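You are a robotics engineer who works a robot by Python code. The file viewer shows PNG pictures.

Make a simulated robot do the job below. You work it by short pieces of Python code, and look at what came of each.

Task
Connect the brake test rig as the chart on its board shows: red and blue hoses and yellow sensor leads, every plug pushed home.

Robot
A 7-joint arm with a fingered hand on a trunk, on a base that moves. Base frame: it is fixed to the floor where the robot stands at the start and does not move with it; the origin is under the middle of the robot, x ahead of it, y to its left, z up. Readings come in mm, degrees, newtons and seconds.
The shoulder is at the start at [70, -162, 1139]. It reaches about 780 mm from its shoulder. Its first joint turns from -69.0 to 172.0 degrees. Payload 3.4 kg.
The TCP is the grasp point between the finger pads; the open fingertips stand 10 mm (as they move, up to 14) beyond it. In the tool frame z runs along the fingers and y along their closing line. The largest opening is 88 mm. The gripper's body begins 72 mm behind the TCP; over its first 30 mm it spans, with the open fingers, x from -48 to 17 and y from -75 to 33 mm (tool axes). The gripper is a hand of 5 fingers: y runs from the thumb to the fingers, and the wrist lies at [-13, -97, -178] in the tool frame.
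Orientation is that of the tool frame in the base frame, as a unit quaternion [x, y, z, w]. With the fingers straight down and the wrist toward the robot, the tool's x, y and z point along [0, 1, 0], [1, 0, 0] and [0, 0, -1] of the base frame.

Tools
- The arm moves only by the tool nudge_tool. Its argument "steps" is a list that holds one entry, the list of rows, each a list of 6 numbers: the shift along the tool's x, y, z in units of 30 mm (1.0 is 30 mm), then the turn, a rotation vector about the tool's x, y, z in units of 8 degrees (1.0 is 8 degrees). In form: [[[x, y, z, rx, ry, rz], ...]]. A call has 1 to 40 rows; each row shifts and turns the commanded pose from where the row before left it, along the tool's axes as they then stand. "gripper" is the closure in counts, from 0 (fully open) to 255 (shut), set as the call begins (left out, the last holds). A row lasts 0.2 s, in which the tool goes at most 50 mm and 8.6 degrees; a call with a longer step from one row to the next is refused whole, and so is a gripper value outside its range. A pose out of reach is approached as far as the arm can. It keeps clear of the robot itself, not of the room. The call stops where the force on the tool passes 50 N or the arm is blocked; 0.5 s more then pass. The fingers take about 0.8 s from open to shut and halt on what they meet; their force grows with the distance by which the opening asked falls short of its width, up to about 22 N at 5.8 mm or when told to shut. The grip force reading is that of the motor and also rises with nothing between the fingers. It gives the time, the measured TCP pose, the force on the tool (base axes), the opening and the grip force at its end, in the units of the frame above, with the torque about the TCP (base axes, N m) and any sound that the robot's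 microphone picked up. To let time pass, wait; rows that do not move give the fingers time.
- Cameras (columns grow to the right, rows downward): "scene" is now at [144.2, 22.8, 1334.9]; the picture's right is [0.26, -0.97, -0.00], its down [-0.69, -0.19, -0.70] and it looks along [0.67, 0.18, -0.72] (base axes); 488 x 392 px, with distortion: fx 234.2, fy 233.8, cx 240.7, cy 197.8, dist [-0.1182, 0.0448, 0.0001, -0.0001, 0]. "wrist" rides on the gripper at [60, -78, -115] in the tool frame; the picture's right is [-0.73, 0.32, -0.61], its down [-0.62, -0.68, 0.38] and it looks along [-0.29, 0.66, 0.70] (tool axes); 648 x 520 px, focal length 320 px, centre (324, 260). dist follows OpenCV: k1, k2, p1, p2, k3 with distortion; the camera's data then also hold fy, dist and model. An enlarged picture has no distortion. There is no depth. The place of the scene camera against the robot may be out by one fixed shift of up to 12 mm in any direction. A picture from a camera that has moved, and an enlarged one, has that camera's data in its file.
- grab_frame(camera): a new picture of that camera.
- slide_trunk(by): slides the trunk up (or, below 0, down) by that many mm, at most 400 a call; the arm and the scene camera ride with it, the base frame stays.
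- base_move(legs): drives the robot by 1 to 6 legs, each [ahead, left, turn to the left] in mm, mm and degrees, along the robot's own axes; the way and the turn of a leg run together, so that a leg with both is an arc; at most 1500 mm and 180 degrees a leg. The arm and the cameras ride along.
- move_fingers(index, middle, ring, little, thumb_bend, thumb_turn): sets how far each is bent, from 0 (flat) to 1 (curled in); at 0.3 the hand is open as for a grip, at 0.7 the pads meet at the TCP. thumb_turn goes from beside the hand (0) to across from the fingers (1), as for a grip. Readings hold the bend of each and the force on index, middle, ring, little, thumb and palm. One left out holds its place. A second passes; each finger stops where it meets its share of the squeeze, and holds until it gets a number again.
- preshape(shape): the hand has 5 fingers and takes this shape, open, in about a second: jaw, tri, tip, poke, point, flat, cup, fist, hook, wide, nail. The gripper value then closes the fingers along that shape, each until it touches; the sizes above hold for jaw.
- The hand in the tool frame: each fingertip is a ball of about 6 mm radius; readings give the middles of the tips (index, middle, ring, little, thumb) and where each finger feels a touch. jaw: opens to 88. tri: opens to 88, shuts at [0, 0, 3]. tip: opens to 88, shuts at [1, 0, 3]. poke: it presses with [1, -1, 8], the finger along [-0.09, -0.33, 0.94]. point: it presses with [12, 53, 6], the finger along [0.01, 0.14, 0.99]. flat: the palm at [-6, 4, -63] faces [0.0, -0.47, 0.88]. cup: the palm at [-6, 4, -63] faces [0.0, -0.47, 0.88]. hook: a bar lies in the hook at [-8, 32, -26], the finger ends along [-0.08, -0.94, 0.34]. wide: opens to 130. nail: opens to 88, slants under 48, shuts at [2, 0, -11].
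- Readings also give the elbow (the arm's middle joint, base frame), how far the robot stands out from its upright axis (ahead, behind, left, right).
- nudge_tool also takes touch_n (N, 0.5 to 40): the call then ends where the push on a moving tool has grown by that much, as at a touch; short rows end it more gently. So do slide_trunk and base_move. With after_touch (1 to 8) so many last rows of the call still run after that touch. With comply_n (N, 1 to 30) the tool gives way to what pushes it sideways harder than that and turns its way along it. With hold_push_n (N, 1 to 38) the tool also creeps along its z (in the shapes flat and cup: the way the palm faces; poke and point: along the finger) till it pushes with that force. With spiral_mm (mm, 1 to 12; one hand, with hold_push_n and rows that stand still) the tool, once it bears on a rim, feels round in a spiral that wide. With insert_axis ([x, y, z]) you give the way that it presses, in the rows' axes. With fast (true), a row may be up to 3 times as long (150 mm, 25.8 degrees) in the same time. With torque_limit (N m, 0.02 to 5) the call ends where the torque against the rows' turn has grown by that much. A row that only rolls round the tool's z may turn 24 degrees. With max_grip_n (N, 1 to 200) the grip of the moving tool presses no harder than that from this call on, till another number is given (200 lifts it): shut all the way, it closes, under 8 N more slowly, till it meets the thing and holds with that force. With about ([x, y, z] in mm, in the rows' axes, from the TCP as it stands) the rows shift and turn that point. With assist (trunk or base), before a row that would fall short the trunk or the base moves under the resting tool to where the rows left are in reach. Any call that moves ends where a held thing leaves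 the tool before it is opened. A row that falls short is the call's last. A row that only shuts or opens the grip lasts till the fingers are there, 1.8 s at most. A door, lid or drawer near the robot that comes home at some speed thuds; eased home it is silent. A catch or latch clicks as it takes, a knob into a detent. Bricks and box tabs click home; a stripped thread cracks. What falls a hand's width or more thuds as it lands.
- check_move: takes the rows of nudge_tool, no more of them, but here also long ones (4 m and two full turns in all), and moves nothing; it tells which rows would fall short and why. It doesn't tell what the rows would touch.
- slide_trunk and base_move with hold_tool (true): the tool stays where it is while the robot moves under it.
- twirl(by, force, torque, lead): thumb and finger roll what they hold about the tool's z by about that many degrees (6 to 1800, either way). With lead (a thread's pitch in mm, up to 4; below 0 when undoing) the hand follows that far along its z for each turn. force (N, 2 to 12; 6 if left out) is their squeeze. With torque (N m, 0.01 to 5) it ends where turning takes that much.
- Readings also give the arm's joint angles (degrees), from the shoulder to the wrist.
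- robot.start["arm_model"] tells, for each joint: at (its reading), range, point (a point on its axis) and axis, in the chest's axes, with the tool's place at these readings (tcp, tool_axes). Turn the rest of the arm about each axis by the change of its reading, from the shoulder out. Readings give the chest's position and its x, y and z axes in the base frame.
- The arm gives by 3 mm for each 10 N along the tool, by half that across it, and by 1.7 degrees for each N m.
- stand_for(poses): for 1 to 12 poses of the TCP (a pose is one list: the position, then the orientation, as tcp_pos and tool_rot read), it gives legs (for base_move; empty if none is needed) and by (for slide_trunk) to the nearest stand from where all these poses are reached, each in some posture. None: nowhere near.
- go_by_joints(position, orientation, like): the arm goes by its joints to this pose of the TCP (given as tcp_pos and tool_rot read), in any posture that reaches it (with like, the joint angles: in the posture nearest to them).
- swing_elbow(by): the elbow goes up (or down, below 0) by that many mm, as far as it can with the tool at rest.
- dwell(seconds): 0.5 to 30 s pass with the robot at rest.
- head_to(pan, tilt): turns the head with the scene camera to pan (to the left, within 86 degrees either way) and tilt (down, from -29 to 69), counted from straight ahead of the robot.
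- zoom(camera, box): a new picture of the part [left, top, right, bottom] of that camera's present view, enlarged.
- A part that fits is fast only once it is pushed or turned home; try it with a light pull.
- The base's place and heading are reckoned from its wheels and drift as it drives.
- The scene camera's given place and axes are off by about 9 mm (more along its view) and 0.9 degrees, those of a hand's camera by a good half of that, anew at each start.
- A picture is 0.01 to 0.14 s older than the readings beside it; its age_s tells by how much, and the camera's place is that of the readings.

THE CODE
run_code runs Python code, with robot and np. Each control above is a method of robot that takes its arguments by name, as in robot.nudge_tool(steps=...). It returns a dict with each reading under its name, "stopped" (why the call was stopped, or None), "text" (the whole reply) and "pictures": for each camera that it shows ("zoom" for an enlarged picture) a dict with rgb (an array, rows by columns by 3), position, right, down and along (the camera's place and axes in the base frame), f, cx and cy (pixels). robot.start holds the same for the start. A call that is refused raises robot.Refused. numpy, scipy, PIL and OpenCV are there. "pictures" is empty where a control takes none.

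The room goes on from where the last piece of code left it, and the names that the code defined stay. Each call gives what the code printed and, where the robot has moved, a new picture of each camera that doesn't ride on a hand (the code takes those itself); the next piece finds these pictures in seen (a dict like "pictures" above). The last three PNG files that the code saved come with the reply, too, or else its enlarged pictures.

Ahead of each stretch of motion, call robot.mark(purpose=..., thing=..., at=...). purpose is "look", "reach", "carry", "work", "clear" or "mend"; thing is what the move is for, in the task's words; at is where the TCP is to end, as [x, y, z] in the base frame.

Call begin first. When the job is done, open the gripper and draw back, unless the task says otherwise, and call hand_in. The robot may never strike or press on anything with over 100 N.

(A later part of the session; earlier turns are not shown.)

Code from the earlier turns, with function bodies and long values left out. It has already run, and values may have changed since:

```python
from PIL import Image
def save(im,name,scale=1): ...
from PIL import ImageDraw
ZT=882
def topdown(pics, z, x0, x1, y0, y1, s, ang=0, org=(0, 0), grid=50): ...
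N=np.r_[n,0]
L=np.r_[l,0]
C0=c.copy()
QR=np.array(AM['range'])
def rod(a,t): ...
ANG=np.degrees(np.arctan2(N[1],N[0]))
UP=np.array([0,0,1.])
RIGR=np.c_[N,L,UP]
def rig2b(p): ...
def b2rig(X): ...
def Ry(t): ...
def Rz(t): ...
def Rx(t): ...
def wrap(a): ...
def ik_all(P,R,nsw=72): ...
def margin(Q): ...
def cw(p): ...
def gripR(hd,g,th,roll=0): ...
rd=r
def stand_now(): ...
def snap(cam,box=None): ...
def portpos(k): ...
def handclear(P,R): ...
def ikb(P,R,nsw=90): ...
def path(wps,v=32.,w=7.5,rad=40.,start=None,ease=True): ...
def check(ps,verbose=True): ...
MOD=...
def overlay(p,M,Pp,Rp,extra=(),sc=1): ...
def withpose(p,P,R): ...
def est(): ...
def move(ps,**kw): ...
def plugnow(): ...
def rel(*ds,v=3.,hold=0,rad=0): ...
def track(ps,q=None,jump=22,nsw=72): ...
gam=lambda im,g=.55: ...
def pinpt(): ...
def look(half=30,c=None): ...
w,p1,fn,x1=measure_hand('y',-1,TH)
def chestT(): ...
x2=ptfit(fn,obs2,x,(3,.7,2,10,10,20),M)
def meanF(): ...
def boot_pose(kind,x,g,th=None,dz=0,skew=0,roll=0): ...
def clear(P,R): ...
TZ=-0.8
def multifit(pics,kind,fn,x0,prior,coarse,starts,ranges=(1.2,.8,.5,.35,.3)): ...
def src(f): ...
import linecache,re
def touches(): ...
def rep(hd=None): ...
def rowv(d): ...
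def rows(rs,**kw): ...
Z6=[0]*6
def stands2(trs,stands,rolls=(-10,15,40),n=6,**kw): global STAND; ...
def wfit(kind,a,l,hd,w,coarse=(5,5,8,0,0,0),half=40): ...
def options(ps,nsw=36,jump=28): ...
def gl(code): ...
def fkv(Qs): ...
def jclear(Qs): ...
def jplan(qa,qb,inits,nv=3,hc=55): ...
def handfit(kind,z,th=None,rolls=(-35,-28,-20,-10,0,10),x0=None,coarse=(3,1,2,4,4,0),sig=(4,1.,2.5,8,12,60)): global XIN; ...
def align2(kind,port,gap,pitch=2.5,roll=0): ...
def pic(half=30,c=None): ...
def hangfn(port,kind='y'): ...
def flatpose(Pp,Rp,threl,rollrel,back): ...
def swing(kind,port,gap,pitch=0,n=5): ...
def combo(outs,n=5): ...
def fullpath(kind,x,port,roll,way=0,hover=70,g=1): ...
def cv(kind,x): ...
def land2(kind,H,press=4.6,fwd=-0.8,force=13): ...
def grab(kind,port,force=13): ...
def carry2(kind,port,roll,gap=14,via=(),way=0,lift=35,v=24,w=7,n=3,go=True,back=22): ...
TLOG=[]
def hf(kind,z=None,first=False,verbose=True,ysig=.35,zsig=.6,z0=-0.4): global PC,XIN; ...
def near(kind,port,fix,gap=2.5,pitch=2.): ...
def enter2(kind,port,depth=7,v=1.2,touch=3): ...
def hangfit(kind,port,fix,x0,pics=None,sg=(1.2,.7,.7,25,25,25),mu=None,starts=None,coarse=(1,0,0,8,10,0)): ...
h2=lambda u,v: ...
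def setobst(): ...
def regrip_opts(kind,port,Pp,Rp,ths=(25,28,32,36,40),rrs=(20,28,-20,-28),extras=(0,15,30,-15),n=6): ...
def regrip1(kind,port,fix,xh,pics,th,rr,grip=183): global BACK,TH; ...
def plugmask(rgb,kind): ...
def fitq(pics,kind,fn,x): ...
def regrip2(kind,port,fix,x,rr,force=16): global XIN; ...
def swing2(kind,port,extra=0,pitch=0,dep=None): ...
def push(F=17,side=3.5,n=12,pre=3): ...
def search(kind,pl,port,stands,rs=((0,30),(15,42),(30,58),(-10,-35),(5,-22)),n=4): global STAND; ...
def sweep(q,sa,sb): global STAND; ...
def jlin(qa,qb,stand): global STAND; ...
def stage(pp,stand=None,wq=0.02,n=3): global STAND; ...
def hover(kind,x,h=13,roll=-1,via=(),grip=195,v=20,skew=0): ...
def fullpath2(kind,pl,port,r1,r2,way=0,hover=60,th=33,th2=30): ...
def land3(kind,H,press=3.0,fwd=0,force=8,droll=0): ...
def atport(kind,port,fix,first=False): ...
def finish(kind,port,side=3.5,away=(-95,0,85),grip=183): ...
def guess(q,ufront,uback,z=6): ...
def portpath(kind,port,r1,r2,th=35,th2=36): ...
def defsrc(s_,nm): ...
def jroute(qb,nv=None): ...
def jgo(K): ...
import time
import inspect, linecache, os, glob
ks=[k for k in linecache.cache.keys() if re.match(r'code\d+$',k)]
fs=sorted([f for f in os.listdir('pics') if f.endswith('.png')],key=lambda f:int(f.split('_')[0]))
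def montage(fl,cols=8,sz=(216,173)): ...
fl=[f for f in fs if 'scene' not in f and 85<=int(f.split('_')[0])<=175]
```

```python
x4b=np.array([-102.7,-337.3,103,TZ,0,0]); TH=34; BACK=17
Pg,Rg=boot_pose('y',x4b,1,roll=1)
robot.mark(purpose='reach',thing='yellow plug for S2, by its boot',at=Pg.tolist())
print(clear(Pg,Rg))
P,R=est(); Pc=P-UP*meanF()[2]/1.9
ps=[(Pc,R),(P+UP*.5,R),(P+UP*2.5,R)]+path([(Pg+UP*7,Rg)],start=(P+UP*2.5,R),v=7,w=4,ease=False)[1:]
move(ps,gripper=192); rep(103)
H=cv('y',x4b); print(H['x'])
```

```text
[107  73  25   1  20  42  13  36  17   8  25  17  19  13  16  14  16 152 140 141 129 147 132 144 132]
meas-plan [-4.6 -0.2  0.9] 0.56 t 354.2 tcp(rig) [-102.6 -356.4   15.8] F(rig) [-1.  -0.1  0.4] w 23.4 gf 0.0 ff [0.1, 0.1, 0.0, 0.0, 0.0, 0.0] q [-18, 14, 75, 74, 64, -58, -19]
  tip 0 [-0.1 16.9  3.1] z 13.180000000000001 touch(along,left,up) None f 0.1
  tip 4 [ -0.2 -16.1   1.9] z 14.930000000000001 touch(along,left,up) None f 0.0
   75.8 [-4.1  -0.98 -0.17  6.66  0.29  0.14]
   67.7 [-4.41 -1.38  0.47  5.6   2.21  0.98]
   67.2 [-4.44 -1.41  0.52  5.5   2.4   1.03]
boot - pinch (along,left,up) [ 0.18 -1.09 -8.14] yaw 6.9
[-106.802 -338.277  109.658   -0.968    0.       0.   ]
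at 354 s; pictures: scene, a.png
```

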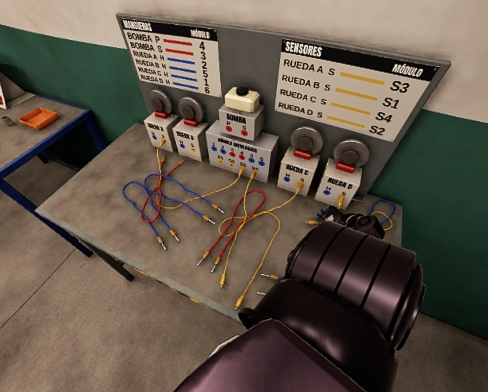

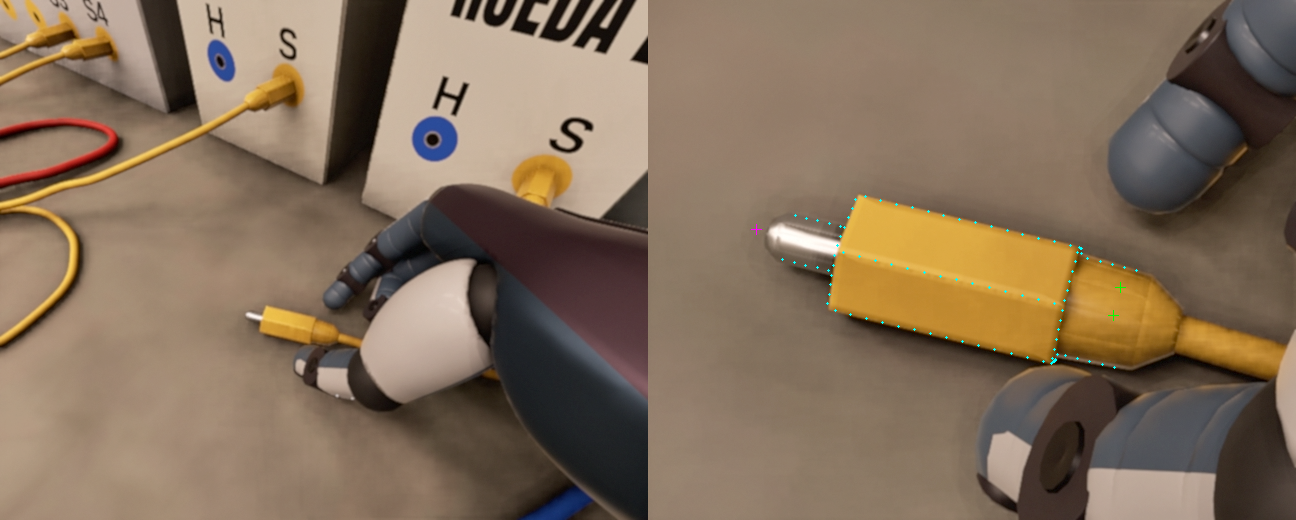

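```python
H2=land2('y',H,press=4.2,force=9)
rows([Z6]*3,gripper=255,max_grip_n=9); rep()
robot.mark(purpose='carry',thing='yellow plug for S2, its boot onto a lead to raise it for a firm grip',at=rig2b([-214,-238,10]).tolist())
F=meanF()[2]; rows([rowv((0,0,F/1.9)),rowv((0,0,4)),rowv((0,0,7))]); rep()
i1=hf('y',first=True)
w=withpose(snap('wrist'),*est())
def wmap(w,a0,a1,l0,l1,s=4,z=2.2,name='b.png'):
    topdown([cw(w)],ZT+z+TZ,a0,a1,l0,l1,s,ang=ANG,org=C0[:2]).save(name)
wmap(w,-260,-100,-380,-160)
save(np.hstack([gam(w['rgb'],.8),i1]),'a.png')
```

```text
meas-plan [1.4 0.3 3.3] 0.58 t 356.1 tcp(rig) [-100.  -355.5    9.1] F(rig) [-1.9 -1.   7.9] w 20.4 gf 0.0 ff [9.0, 0.1, 0.1, 0.0, 0.0, 0.0] q [-18, 19, 75, 65, 70, -61, -29]
   mean F(rig) [-2.  -0.9  7.3]
   > touch: [[-4.7, 16.1, 8.5], -, -, -, -]
  tip 0 [ 1.5 14.8  4. ] z 7.26 touch(along,left,up) [-2.6 -1.2 -7.2] f 9.0
  tip 4 [ -0.6 -18.2   2.3] z 8.09 touch(along,left,up) None f 0.0
   74.4 [-0.71  0.76 -0.13 -0.32  1.11  0.06]
   74.4 [-0.71  0.76 -0.12 -0.32  1.12  0.07]
   74.4 [-0.71  0.75 -0.1  -0.33  1.15  0.03]
boot - pinch (along,left,up) [ 1.05 -0.21 -1.64] yaw -0.4
t 357.6 tcp(rig) [ -98.9 -356.4    7.6] F(rig) [-0.5 -1.8  7.1] w 3.3 gf 9.0 ff [9.0, 0.0, 0.0, 0.1, 13.3, 0.0] q [-18, 19, 74, 65, 70, -61, -28]
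   mean F(rig) [-0.3 -0.7  7.4]
   > touch: [[3.6, 3.5, 4.8], -, -, -, [0.0, -8.5, 5.7]]
  tip 0 [2.9 6.7 4. ] z 7.45 touch(along,left,up) [-3.4 -0.1 -0.2] f 9.0
  tip 4 [  0.8 -10.3   2.1] z 8.27 touch(along,left,up) [ 1.2  1.8 -3.5] f 13.3
t 358.8 tcp(rig) [ -98.8 -356.1   22.3] F(rig) [-1.1  0.  -0.1] w 3.1 gf 3.9 ff [7.5, 0.0, 0.0, 0.0, 7.9, 0.0] q [-19, 18, 74, 70, 69, -63, -25]
   > touch: [[1.7, 2.9, 4.7], -, -, -, [-0.2, -5.8, 2.8]]
  tip 0 [3.2 6.  3.9] z 22.05 touch(along,left,up) [-2.7 -1.8 -1.4] f 7.5
  tip 4 [ -1.3 -10.2   1.9] z 21.63 touch(along,left,up) [ 3.6  2.8 -0.3] f 7.9
   71.8 [-0.1  0.1 -0.6 17.4  1.7 -5.7] tip [-126.  -323.3   18.9]
plug axis [-0.606  0.795 -0.022] centre [-112.4 -341.1   19.4] in tool [13.5 -6.6 13.4]
  PC [ 0.81 -1.46  3.5 ]
at 359 s; pictures: scene, b.png, a.png
```

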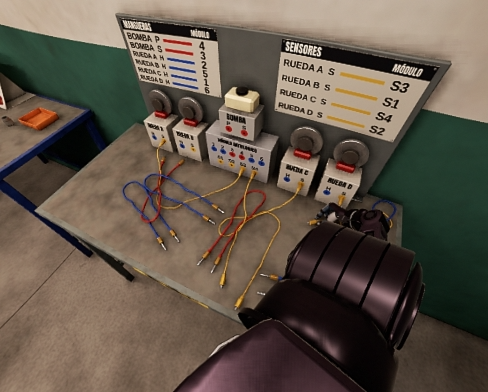

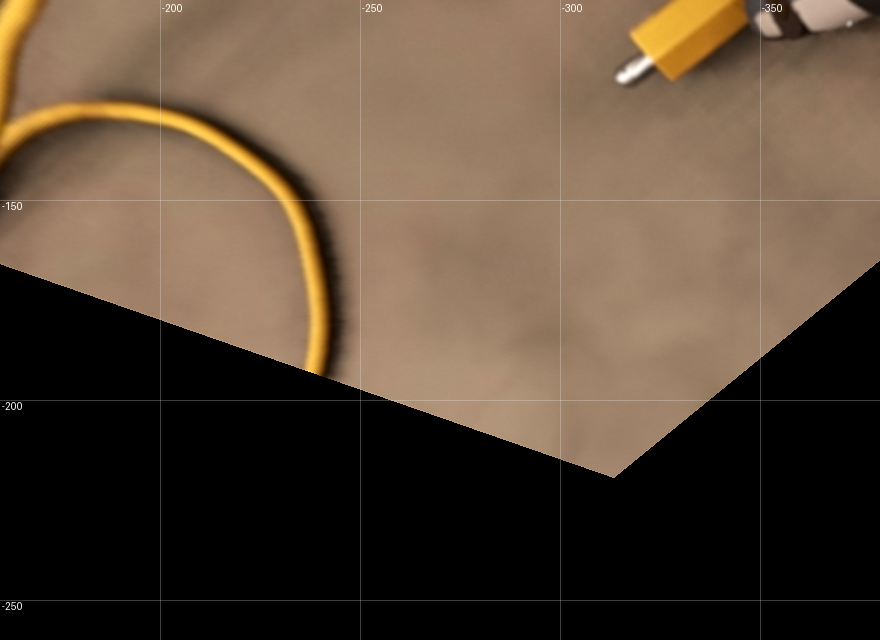

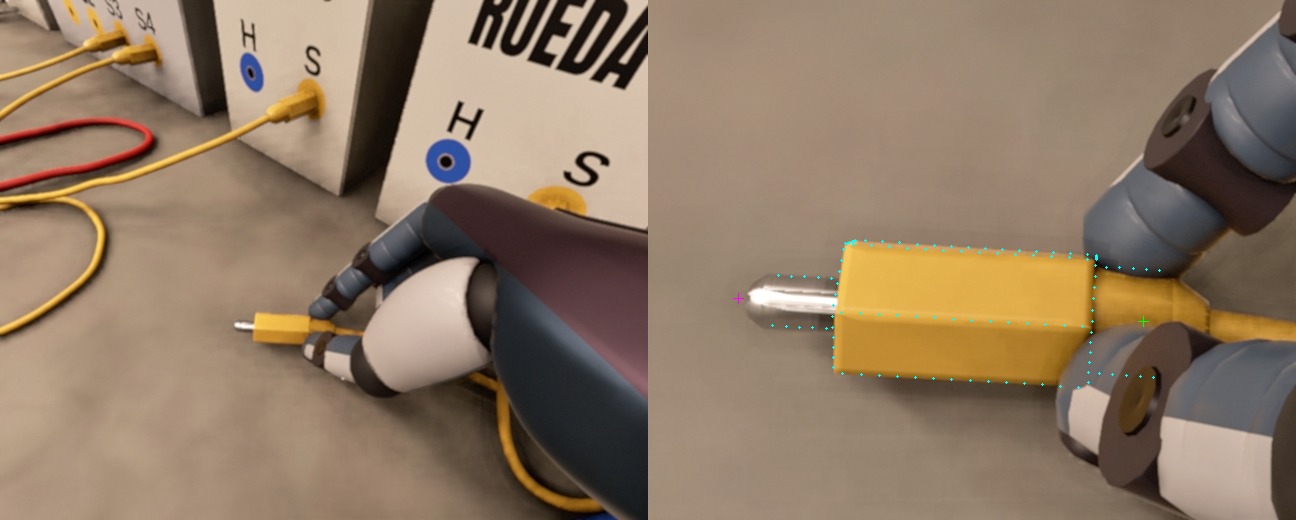

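```python
def plugto(a,l,z,hd,pitch=0,xref=-16,droll=0):
    """tool pose that puts the held plug's point xref at (a,l,z), heading hd, nose-down pitch"""
    P,R=est(); Pp,Rp=plugnow(); ax=Rp[:,0]; h_=np.arctan2(ax@L,ax@N); D=rod(UP,np.radians(hd)-h_); a2=D@ax
    hv=RIGR@np.array([np.cos(np.radians(hd)),np.sin(np.radians(hd)),0]); lv=np.cross(UP,hv)
    D=rod(lv,np.arctan2(a2@UP,a2@hv)+np.radians(pitch))@D; D=rod(hv,np.radians(droll))@D
    return rig2b([a,l,z+TZ])+D@(P-(Pp+ax*xref)),D@R
Pt,Rt=plugto(-183,-240,21,92,pitch=3)
P,R=est(); ps=path([(P+UP*6+RIGR@np.array([-12,16,0]),R),(Pt+UP*5-L*20,Rt),(Pt,Rt)],v=14,w=4.5,start=est(),rad=20)
if check(ps):
    move(ps); rep(92)
    i1=hf('y'); w=withpose(snap('wrist'),*est()); wmap(w,-240,-120,-320,-180,5); save(np.hstack([gam(w['rgb'],.8),i1]),'a.png')
```

```text
13 rows; hand clearance -1.5 | every row is in reach
meas-plan [-1.2  1.3 -3. ] 0.31 t 362.8 tcp(rig) [-183.5 -241.7   20.9] F(rig) [-0.1 -0.2  0. ] w 0.1 gf 3.9 ff [5.3, 0.0, 0.0, 0.0, 5.2, 0.1] q [-40, 55, -12, 107, 161, 59, -19]
   > touch: [[-0.5, 2.1, 4.9], -, -, -, [-1.3, -7.2, 4.9]]
  tip 0 [0.5 5.2 3.6] z 18.52 touch(along,left,up) [ 0.8  3.  -1.6] f 5.3
  tip 4 [ -1.  -10.9   2.8] z 18.71 touch(along,left,up) [-0.3 -3.8 -2. ] f 5.2
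   58.3 [ 0.5  0.5 -1.2  9.2  5.7 -3.6] tip [-181.  -200.5   10.8]
   54.7 [ 0.5  0.5 -1.2  9.4  5.8  1.8] tip [-181.3 -200.5   10.7]
plug axis [ 0.102  0.986 -0.13 ] centre [-183.3 -222.6   13.7] in tool [12.5 -5.3 16.1]
  PC [-0.14 -2.09  4.05]
at 363 s; pictures: scene, b.png, a.png
```

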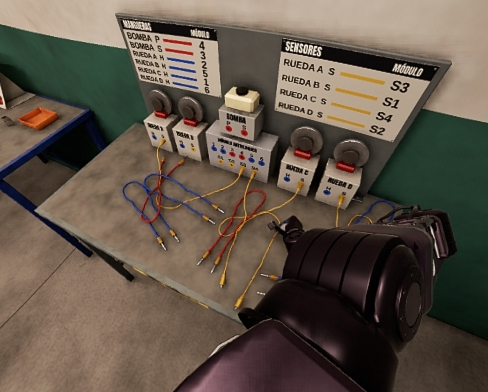

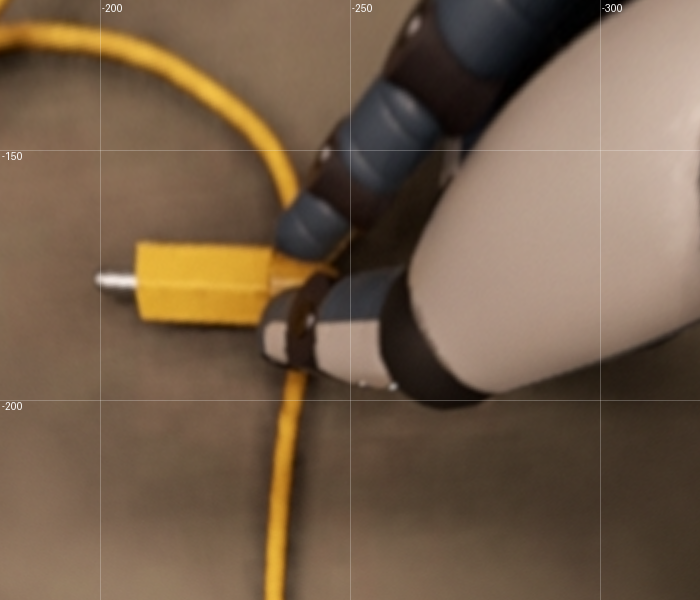

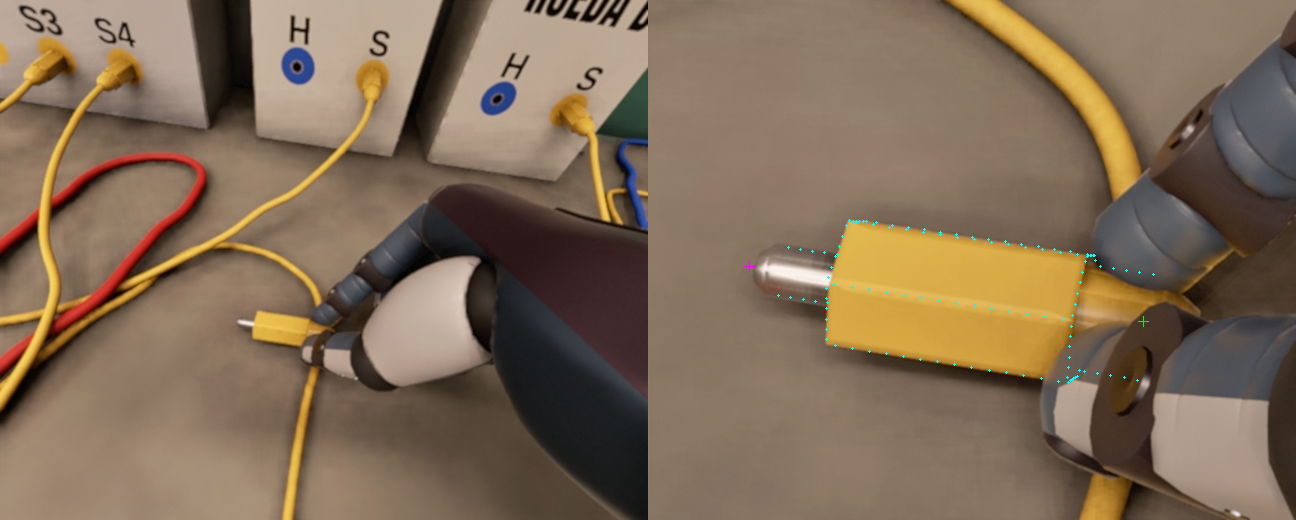

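```python
print(rd['elbow'],b2rig(rd['elbow']),clear(*est()))
P,R=est(); Pp,Rp=plugnow()
move(rel((0,-1.2,-4),(0,-1.5,-6.3),v=3.2,hold=1)); rep(86)
xg=np.array([-183.3,-224,85,TZ+1.9,0,0]); TH=32; BACK=6
Pg,Rg=boot_pose('y',xg,1,roll=4); robot.mark(purpose='reach',thing='yellow plug for S2, by its hexagon',at=Pg.tolist())
P,R=est(); ps=[(P,R),(P+UP*.3,R),(P+UP*1.5,R)]+path([(Pg+UP*9,Rg)],start=(P+UP*1.5,R),v=7,w=5,ease=False)[1:]
move(ps,gripper=190); rep(86)
def cvp(kind,x,pitch=7,sp=4):
    """close view of a plug whose tail lies on a prop"""
    w,p0=look(34 if kind=='y' else 46,rig2b([x[0],x[1],8]))
    ap=MOD[kind]['Rh']*.866
    fn=lambda y:(rig2b([y[0],y[1],TZ+ap+12*abs(np.sin(np.radians(y[4])))+y[3]]),RIGR@Rz(np.radians(y[2]))@Ry(np.radians(y[4]))@Rx(np.radians(y[5])))
    mu=np.array([x[0],x[1],x[2],0,pitch,0.])
    y=multifit([p0],kind,fn,mu,lambda y:(np.array(y)-mu)/np.array([3,3,6,.6,sp,4]),(4,4,8,0,0,0),[(0,0,0,0,0,0),(0,0,2,0,2,0),(0,0,-2,0,-2,0)]); Pp,Rp=fn(y)
    h_=y[2]; B=Pp-Rp[:,0]*BACK; d=(B-pinpt())@(RIGR@Rz(np.radians(h_))); ax=est()[1]@gripR(0,1,TH).T[:,0]; dy=wrap(h_-np.degrees(np.arctan2(ax@L,ax@N)))
    print('target - pinch (along,left,up)',d.round(2),'yaw',round(dy,1),'axis height',round(b2rig(B)[2]-TZ,1))
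    save(np.hstack([gam(w['rgb'],.8),gam(overlay(p0,MOD[kind],Pp,Rp,extra=[pinpt(),B]),.7)]),'a.png')
    return dict(d=d,dy=dy,hd=h_,B=B,x=np.array([y[0],y[1],h_,TZ,0,0]),y=y)
H=cvp('y',xg)
```

```text
[579.6, -365.2, 1222.7] [-284.625 -511.555  342.103] [124  92  58  49  48  56  26  50  69  22  38  31  32  27  30  29  31 165 153 155 142 169 157 159 147]
meas-plan [-1.   0.5  1. ] 0.07 t 363.6 tcp(rig) [-184.4 -243.3   15.2] F(rig) [ 0.9 -0.2 -0.2] w 0.1 gf 4.5 ff [5.2, 0.0, 0.0, 0.0, 5.3, 0.1] q [-40, 54, -12, 106, 160, 58, -19]
   > touch: [[-0.3, 2.7, 4.6], -, -, -, [-1.0, -7.2, 5.7]]
  tip 0 [0.5 5.2 3.6] z 12.73 touch(along,left,up) [ 0.4  2.5 -1.2] f 5.2
  tip 4 [ -1.  -10.9   2.8] z 12.92 touch(along,left,up) [ 0.8 -3.9 -2.5] f 5.3
meas-plan [ 0.2 -0.6  1. ] 0.41 t 365.8 tcp(rig) [-182.1 -232.4   20.3] F(rig) [ 0.3  0.3 -0.4] w 22.1 gf 0.1 ff [0.0, 0.1, 0.1, 0.0, 0.0, 0.0] q [-43, 60, -12, 104, 160, 48, -19]
  tip 0 [ 0.2 18.   2.7] z 16.39 touch(along,left,up) None f 0.0
  tip 4 [ -0.6 -17.8   3.2] z 18.03 touch(along,left,up) None f 0.0
   15.8 [-185.3  -229.     84.19   -0.05   20.39    7.67]
   7.9 [-184.78 -226.15   85.69   -0.07    9.56   -0.67]
   7.3 [-184.49 -225.88   81.66    0.03   12.63   -5.07]
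target - pinch (along,left,up) [-3.68  2.59 -4.98] yaw -0.6 axis height 12.2
at 366 s; pictures: scene, a.png
```

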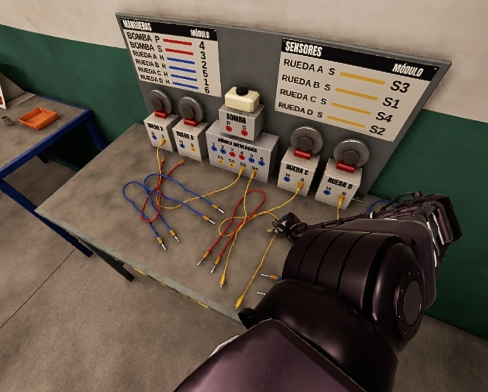

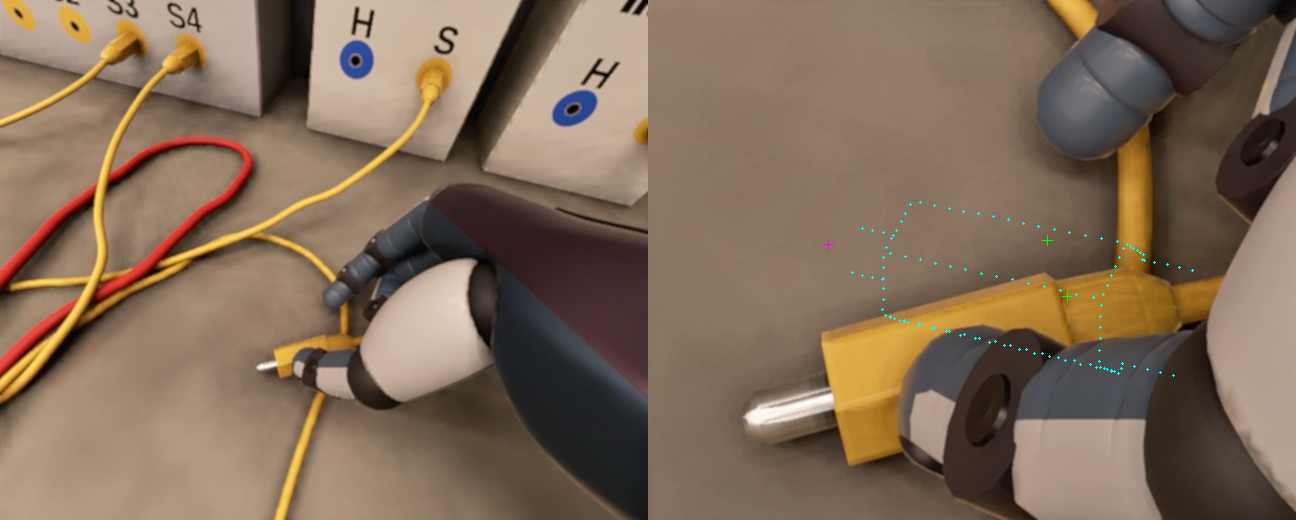

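```python
w=withpose(snap('wrist'),*est()); g_=guess(cw(w),(277,362),(333,347),z=7); print(g_)
H=cvp('y',np.r_[g_,TZ,0,0]); print(H['y'])
wmap(w,-230,-140,-290,-190,8)
```

```text
(np.float64(-193.43993924058685), np.float64(-225.98380501255133), np.float64(122.09121718867037))
   63.8 [-193.86 -224.92  120.78   -0.53    5.3     0.02]
   63.8 [-193.86 -224.92  120.78   -0.53    5.3     0.01]
   63.8 [-193.86 -224.92  120.78   -0.53    5.3     0.01]
target - pinch (along,left,up) [  5.02   6.2  -10.07] yaw 36.0 axis height 7.1
[-193.864 -224.922  120.779   -0.532    5.303    0.019]
at 366 s; pictures: a.png, b.png
```

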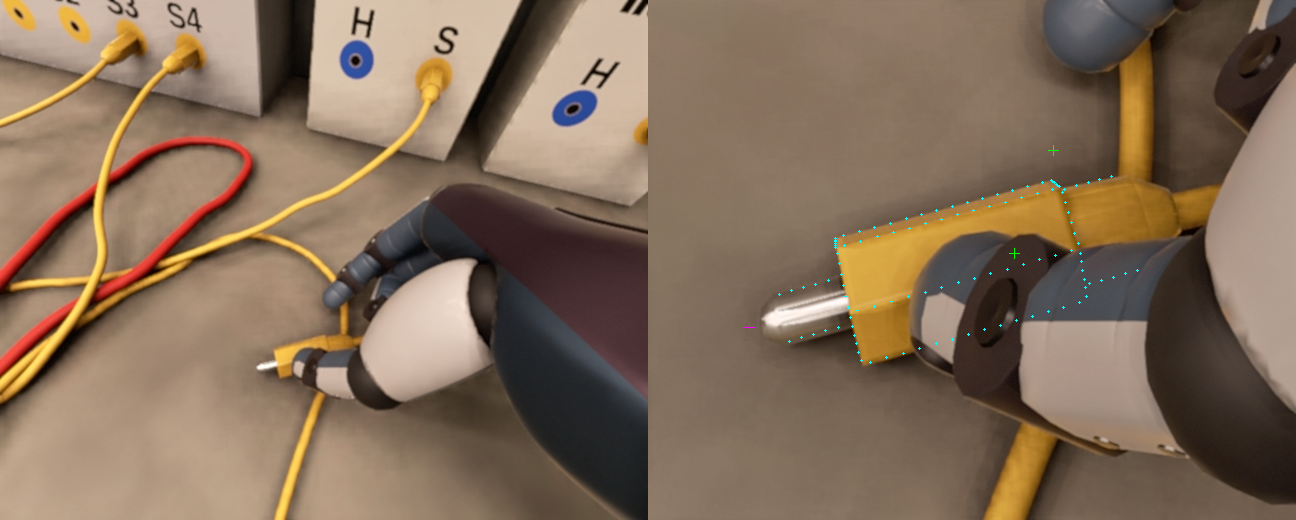

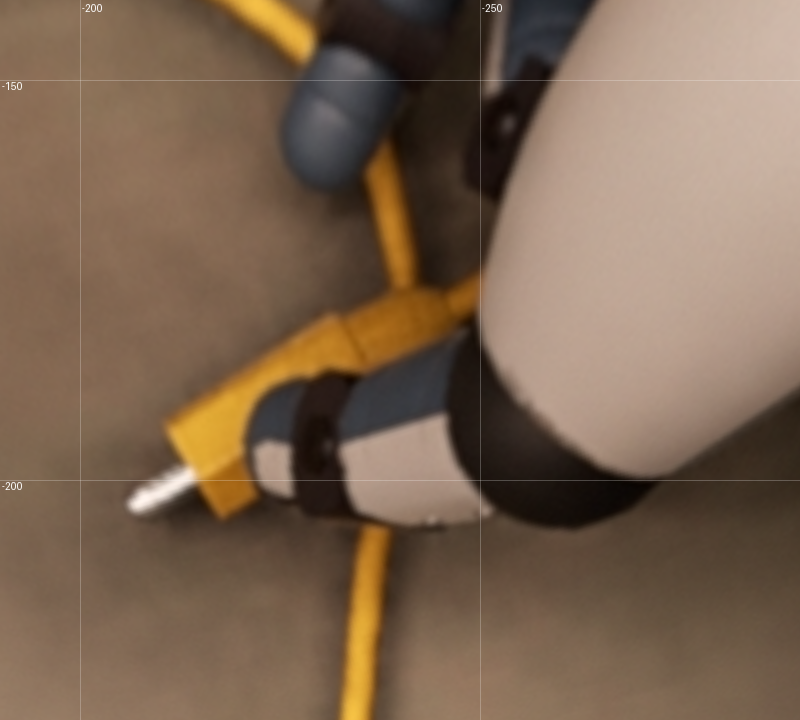

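```python
def land4(kind,H,skew=0,roll=5,th=None,press=3.0,fwd=0,force=8,zi=7.3,zt=8.3):
    P,R=est(); hv=RIGR@np.array([np.cos(np.radians(H['hd'])),np.sin(np.radians(H['hd'])),0]); ft=np.array(rd['fingertips']); pc=(ft[0]+ft[4])/2
    Rn=RIGR@gripR(H['hd']+skew,1,th or TH,roll); Pn=H['B']+hv*fwd-Rn@pc
    Pn=Pn-UP*(min(b2rig(Pn+Rn@ft[0])[2]-zi,b2rig(Pn+Rn@ft[4])[2]-zt)-TZ); h=P[2]-Pn[2]
    ps=path([(Pn+UP*min(h-1.5,9),Rn),(Pn+UP*2,Rn)],start=(P,R),v=7,w=7,rad=4,ease=False)+[(Pn-UP*press*.2,Rn)]+[(Pn-UP*press,Rn)]*3
    if not check(ps): return False
    move(ps,max_grip_n=force); rep(H['hd']); return True
BACK=7; H=cvp('y',H['x'],pitch=5.5)
if land4('y',H,skew=-11,roll=8.5): H2=cvp('y',H['x'],pitch=5.5)
```

```text
64.9 [-193.91 -224.93  120.84   -0.41    5.13   -0.11]
   64.9 [-193.91 -224.93  120.84   -0.42    5.13   -0.11]
   64.9 [-193.91 -224.93  120.84   -0.42    5.13   -0.11]
target - pinch (along,left,up) [ 4.04  6.23 -9.92] yaw 36.1 axis height 7.3
9 rows; hand clearance 6.9 | every row is in reach
meas-plan [3.3 0.1 2.5] 0.7 t 368.0 tcp(rig) [-185.8 -232.    10.7] F(rig) [ 2.9 -1.4 12.4] w 21.4 gf 0.1 ff [11.2, 0.0, 0.0, 0.0, 0.0, 0.0] q [-46, 66, -11, 94, 142, 18, -12]
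   mean F(rig) [ 3.3 -1.  10.6]
   > touch: [[-3.8, 16.3, 9.3], -, -, -, -]
  tip 0 [ 1.4 15.2  2.8] z 7.93 touch(along,left,up) [-0.9  0.2 -8.3] f 11.2
  tip 4 [ -0.6 -17.8   3.2] z 11.020000000000001 touch(along,left,up) None f 0.0
   89.7 [-193.06 -224.44  120.09   -0.8     6.73    0.33]
   89.6 [-193.06 -224.44  120.08   -0.8     6.73    0.32]
   89.6 [-193.06 -224.44  120.07   -0.8     6.74    0.33]
target - pinch (along,left,up) [ 0.85  0.8  -2.05] yaw 10.3 axis height 7.4
at 368 s; pictures: scene, a.png
```

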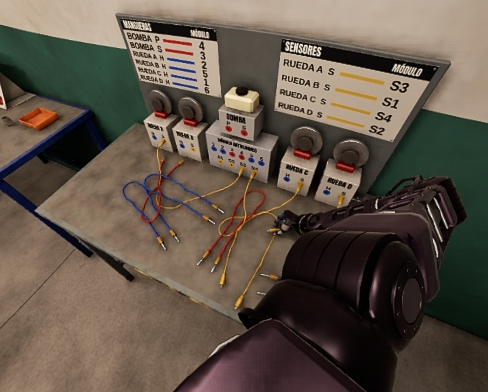

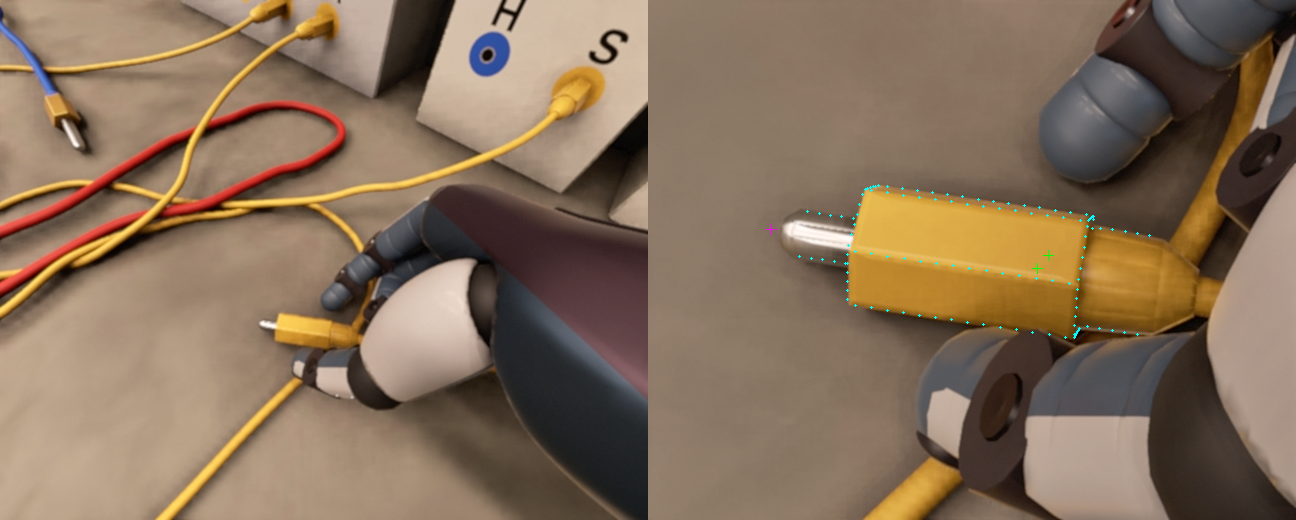

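```python
rows([rowv(Rz(np.radians(H2['hd']))@np.array([1.0,1.6,1.3]))]+[Z6]*4,gripper=255,max_grip_n=8); rep(H2['hd']); i1=hf('y',first=True,zsig=1.5,z0=-1)
save(i1,'a.png',1.5)
```

```text
t 369.5 tcp(rig) [-189.  -232.8   10.9] F(rig) [ 0.8 -1.3  3.3] w 8.2 gf 8.3 ff [11.3, 0.0, 0.0, 0.0, 8.0, 0.0] q [-46, 66, -12, 94, 143, 19, -12]
   mean F(rig) [1.4 0.  5.5]
   > touch: [[-0.7, 6.3, 5.3], -, -, -, [0.1, -7.3, 3.2]]
  tip 0 [2.  9.1 3.2] z 8.97 touch(along,left,up) [-0.6  3.4 -2.8] f 11.3
  tip 4 [ -0.1 -10.7   2.3] z 11.510000000000002 touch(along,left,up) [ 0.1 -3.3 -1.1] f 8.0
   43.8 [-0.6 -0.2 -0.3  6.6  3.9 19.2] tip [-204.4 -205.6    6.3]
   36.3 [-0.8 -0.1 -0.1  2.1  7.9  4.9] tip [-202.5 -205.1    4.2]
   28.6 [-0.8 -0.2  0.7  2.5  9.2  1.5] tip [-202.6 -205.2    4.3]
plug axis [-0.455  0.889 -0.048] centre [-194.2 -225.5    7.4] in tool [ 5.  -1.   7.8]
  PC [ 0.07 -0.41  3.8 ]
at 370 s; pictures: scene, a.png
```

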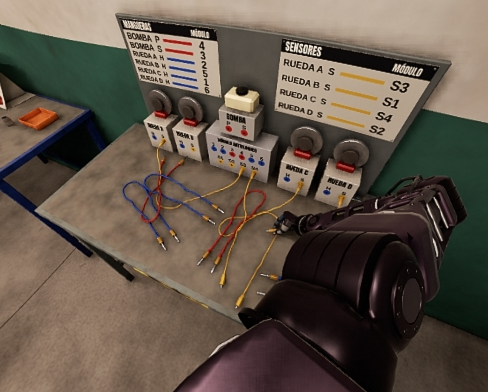

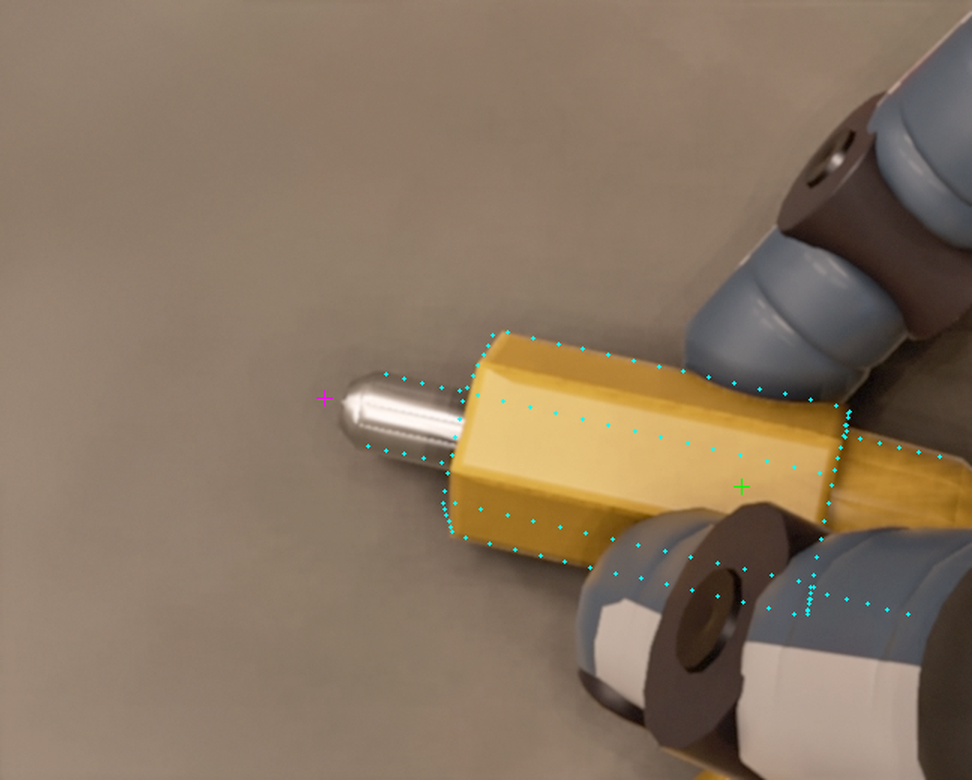

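```python
robot.mark(purpose='carry',thing='yellow plug to S2',at=(portpos('S2')-N*28).tolist())
rows([rowv((0,0,3)),rowv((0,0,4)),rowv((0,0,7))]); rep(H2['hd'])
XIN=np.array([0,0,0,5,3,-27.]); TLOG.clear(); i1=hf('y',zsig=1.5,z0=-.5)
save(i1,'a.png',1.5)
```

```text
t 370.5 tcp(rig) [-189.5 -233.1   23.7] F(rig) [0.2 0.8 0. ] w 5.3 gf 3.6 ff [3.4, 0.0, 0.1, 0.1, 3.4, 0.1] q [-50, 69, -9, 98, 144, 21, -10]
   > touch: [[0.9, 6.8, 2.5], -, -, -, [0.9, -6.3, 4.2]]
  tip 0 [0.5 9.9 4.9] z 19.330000000000002 touch(along,left,up) [-0.4  2.9  2.7] f 3.4
  tip 4 [  1.2 -11.2   3.3] z 24.16 touch(along,left,up) [-0.6 -4.7 -1.6] f 3.4
   63.6 [ -0.9  -0.   -1.3   3.2   3.6 -16.4] tip [-202.1 -204.1   18.5]
plug axis [-0.4    0.915 -0.052] centre [-193.2 -224.6   19.7] in tool [ 5.2 -0.2  8.2]
  PC [0.88 0.16 3.57]
at 371 s; pictures: scene, a.png
```

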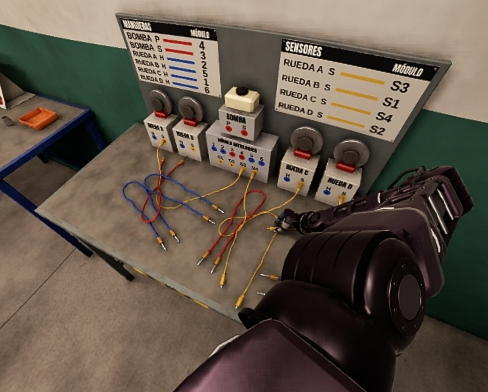

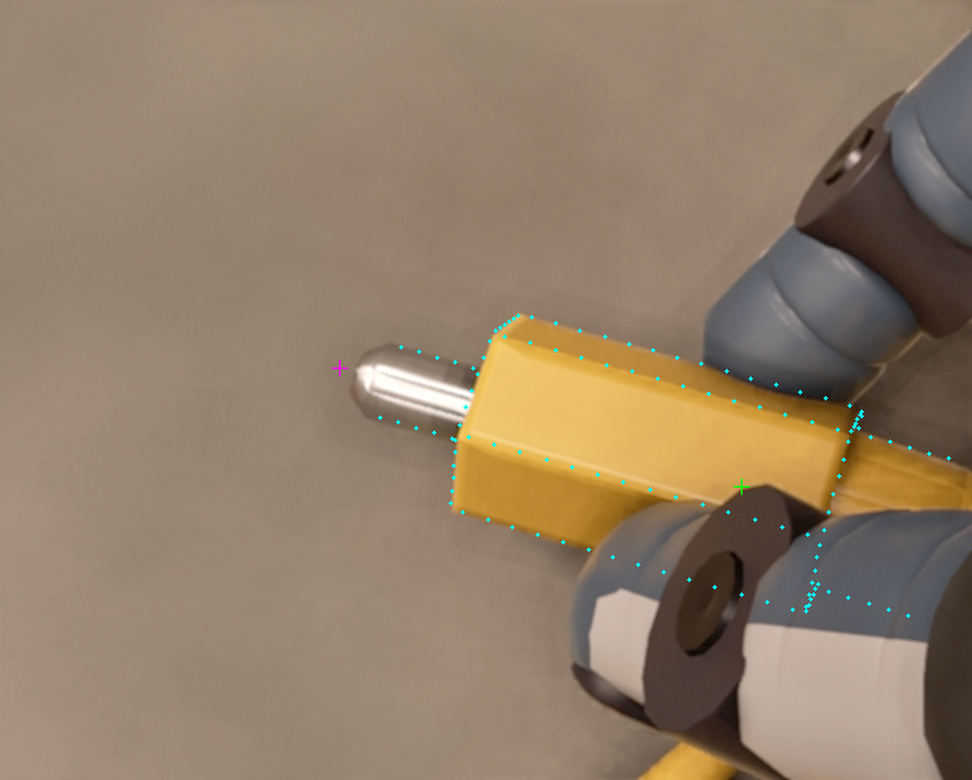

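```python
rows([rowv((0,0,3))]*4,gripper=255,max_grip_n=18); rep(H2['hd']); i1=hf('y',zsig=1.5,z0=-.5); save(i1,'a.png')
def portpose(kind,port,roll,gap):
    Pt,Rt=align2(kind,port,gap,pitch=0); cur=np.degrees(np.arctan2(-(Rt[:,1]@UP),-(Rt[:,1]@L))); return align2(kind,port,gap,pitch=0,roll=roll-cur)
for r_ in (10,5,0,-5,-10,-15,-23,-30):
    Pt,Rt=portpose('y','S2',r_,-MOD['y']['pl']); c=clear(Pt,Rt); print(r_,c.min(),c.argmin(),np.sort(c)[:4])
```

```text
t 371.7 tcp(rig) [-190.1 -231.2   36.5] F(rig) [ 0.   0.5 -0.5] w 6.5 gf 8.6 ff [7.9, 0.0, 0.0, 0.1, 7.7, 0.1] q [-54, 71, -6, 100, 144, 22, -9]
   > touch: [[0.2, 5.7, 3.1], -, -, -, [0.5, -7.4, 2.9]]
  tip 0 [1.1 9.2 3.1] z 33.849999999999994 touch(along,left,up) [-0.1  3.6  0. ] f 7.9
  tip 4 [ -0.3 -11.5   3.1] z 36.16 touch(along,left,up) [-0.2 -4.2 -0. ] f 7.7
   59.6 [ -1.   -0.1  -1.3   2.8   4.2 -18.1] tip [-203.7 -203.9   31. ]
plug axis [-0.395  0.917 -0.063] centre [-194.9 -224.4   32.4] in tool [ 4.7 -0.7  7.9]
  PC [ 0.56 -0.42  3.23]
10 6 11 [ 6 11 12 16]
5 9 11 [ 9 13 15 17]
0 12 11 [12 14 16 17]
-5 14 18 [14 15 16 17]
-10 13 18 [13 18 18 19]
-15 16 18 [16 18 19 21]
-23 16 17 [16 18 19 20]
-30 14 18 [14 16 17 18]
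at 372 s; pictures: scene, a.png
```

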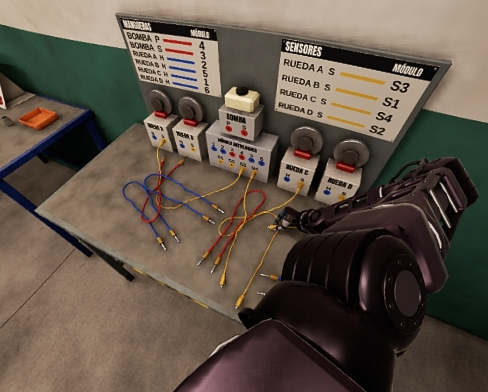

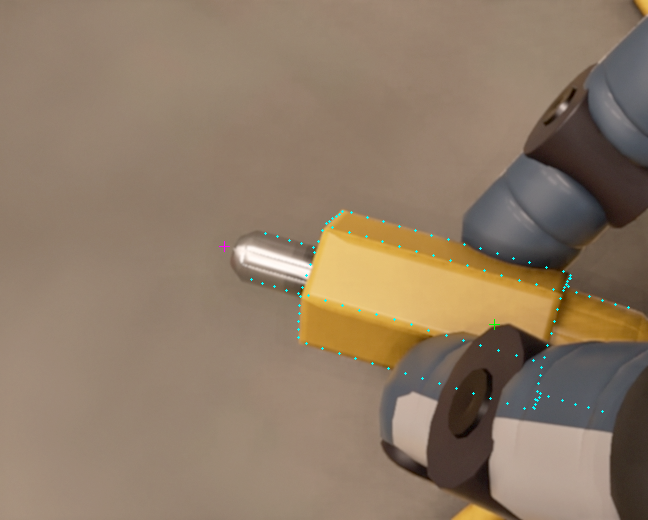

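```python
s0=stand_now(); print(np.round(s0))
res_=[]
t0=time.time()
for r_ in (0,-12):
  Pt,Rt=portpose('y','S2',r_,14); Pi=Pt+N*26
  for hd_e,ae,le in ((25,-135,-15),(45,-135,-40)):
    Pe,Re=plugto(ae,le,60,hd_e,xref=0,droll=-8)
    for l_ in (-75,0,75,150):
      for h_ in (30,45,60,75):
        st=(-680,l_,h_,s0[3])
        try:
            STAND=st; c1,R1=chestT(); STAND=None; c0,R0=chestT(); Pp_,Rp_=c0+R0@R1.T@(Pe-c1),R0@R1.T@Re
            if handclear(Pp_,Rp_)<20: continue
            b1,qs=track(path([(Pp_,Rp_)],start=est(),v=40,w=10,ease=False),nsw=48,jump=26)
            if b1<0: continue
            STAND=st; b2,q2=track(path([(Pt,Rt),(Pi,Rt)],start=(Pe,Re),v=40,w=10,ease=False,rad=0),q=qs[-1],nsw=48,jump=26)
            if b2>0: res_.append((round(min(b1,b2)),r_,hd_e,st[1:3],round(b1),round(b2),b2rig(Pp_).round().tolist(),qs[-1].round().astype(int).tolist(),q2[-1].round().astype(int).tolist()))
        finally: STAND=None
for r in sorted(res_,reverse=True)[:12]: print(r)
print(time.time()-t0)
```

```text
[-675. -378.   75.  499.]
3.587754726409912
at 372 s; pictures: none, as the robot has not moved
```

```python
qn=np.array(rd['joint angles']); print(qn,QR)
Q,m=ikb(*est(),72); D=np.abs(Q-qn).max(1); i=D.argmin(); print(Q[i].round(),m[i],D[i])
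for hd_ in (90,70,50,30):
    for (a_,l_) in ((-190,-230),(-150,-300),(-135,-330)):
        Pe,Re=plugto(a_,l_,60,hd_,xref=0,droll=-8); b1,qs=track(path([(Pe,Re)],start=est(),v=20,w=5,ease=False),nsw=72,jump=26)
        Q,m=ikb(Pe,Re,72); print(hd_,a_,l_,round(b1),None if qs is None else qs[-1].round().astype(int),'best static',m.max().round() if len(m) else None,Q[m.argmax()].round().astype(int) if len(m) else None)
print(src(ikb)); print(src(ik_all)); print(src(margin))
```

```text
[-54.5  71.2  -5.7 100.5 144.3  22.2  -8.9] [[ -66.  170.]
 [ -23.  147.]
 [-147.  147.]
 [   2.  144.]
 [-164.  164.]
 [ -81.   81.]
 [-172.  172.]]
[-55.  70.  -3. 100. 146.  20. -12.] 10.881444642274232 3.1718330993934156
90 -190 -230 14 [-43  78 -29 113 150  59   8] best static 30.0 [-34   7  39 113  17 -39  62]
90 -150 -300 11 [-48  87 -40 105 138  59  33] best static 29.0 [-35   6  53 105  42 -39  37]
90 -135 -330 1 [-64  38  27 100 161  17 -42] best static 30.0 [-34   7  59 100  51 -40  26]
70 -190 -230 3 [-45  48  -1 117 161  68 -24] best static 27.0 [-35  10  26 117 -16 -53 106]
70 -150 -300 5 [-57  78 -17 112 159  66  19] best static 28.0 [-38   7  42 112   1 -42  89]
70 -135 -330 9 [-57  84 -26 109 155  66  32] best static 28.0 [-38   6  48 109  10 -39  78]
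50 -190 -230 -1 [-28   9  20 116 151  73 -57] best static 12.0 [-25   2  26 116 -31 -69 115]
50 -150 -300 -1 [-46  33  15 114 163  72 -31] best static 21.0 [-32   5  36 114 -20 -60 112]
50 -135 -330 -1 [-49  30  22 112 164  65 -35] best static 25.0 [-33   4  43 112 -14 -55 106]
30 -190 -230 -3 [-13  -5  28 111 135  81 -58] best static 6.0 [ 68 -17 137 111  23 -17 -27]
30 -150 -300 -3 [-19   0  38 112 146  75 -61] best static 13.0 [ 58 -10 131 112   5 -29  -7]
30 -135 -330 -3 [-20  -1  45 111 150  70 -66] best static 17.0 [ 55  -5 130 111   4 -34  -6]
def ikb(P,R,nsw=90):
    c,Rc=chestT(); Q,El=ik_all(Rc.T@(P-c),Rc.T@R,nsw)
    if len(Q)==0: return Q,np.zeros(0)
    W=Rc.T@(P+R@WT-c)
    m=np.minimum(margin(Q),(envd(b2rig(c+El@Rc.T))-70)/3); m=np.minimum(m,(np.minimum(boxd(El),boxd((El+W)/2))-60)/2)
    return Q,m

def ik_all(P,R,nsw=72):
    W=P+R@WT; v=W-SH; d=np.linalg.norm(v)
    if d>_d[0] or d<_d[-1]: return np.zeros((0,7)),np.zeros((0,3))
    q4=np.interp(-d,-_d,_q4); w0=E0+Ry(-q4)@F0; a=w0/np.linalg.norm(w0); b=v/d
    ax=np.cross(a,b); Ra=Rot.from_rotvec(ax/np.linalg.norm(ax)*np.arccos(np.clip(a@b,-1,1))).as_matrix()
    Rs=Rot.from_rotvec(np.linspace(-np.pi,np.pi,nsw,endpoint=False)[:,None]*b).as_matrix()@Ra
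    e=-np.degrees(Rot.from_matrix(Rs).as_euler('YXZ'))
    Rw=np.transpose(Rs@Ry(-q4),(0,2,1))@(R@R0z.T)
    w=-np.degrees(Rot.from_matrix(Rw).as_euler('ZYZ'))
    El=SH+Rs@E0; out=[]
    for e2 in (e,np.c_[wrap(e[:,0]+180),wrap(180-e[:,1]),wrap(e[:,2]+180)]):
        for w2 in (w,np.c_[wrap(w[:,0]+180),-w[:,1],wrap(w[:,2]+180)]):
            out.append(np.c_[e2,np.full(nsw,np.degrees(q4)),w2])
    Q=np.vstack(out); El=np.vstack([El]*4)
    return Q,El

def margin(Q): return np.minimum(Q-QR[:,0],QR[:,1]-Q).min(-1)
at 372 s; pictures: none, as the robot has not moved
```

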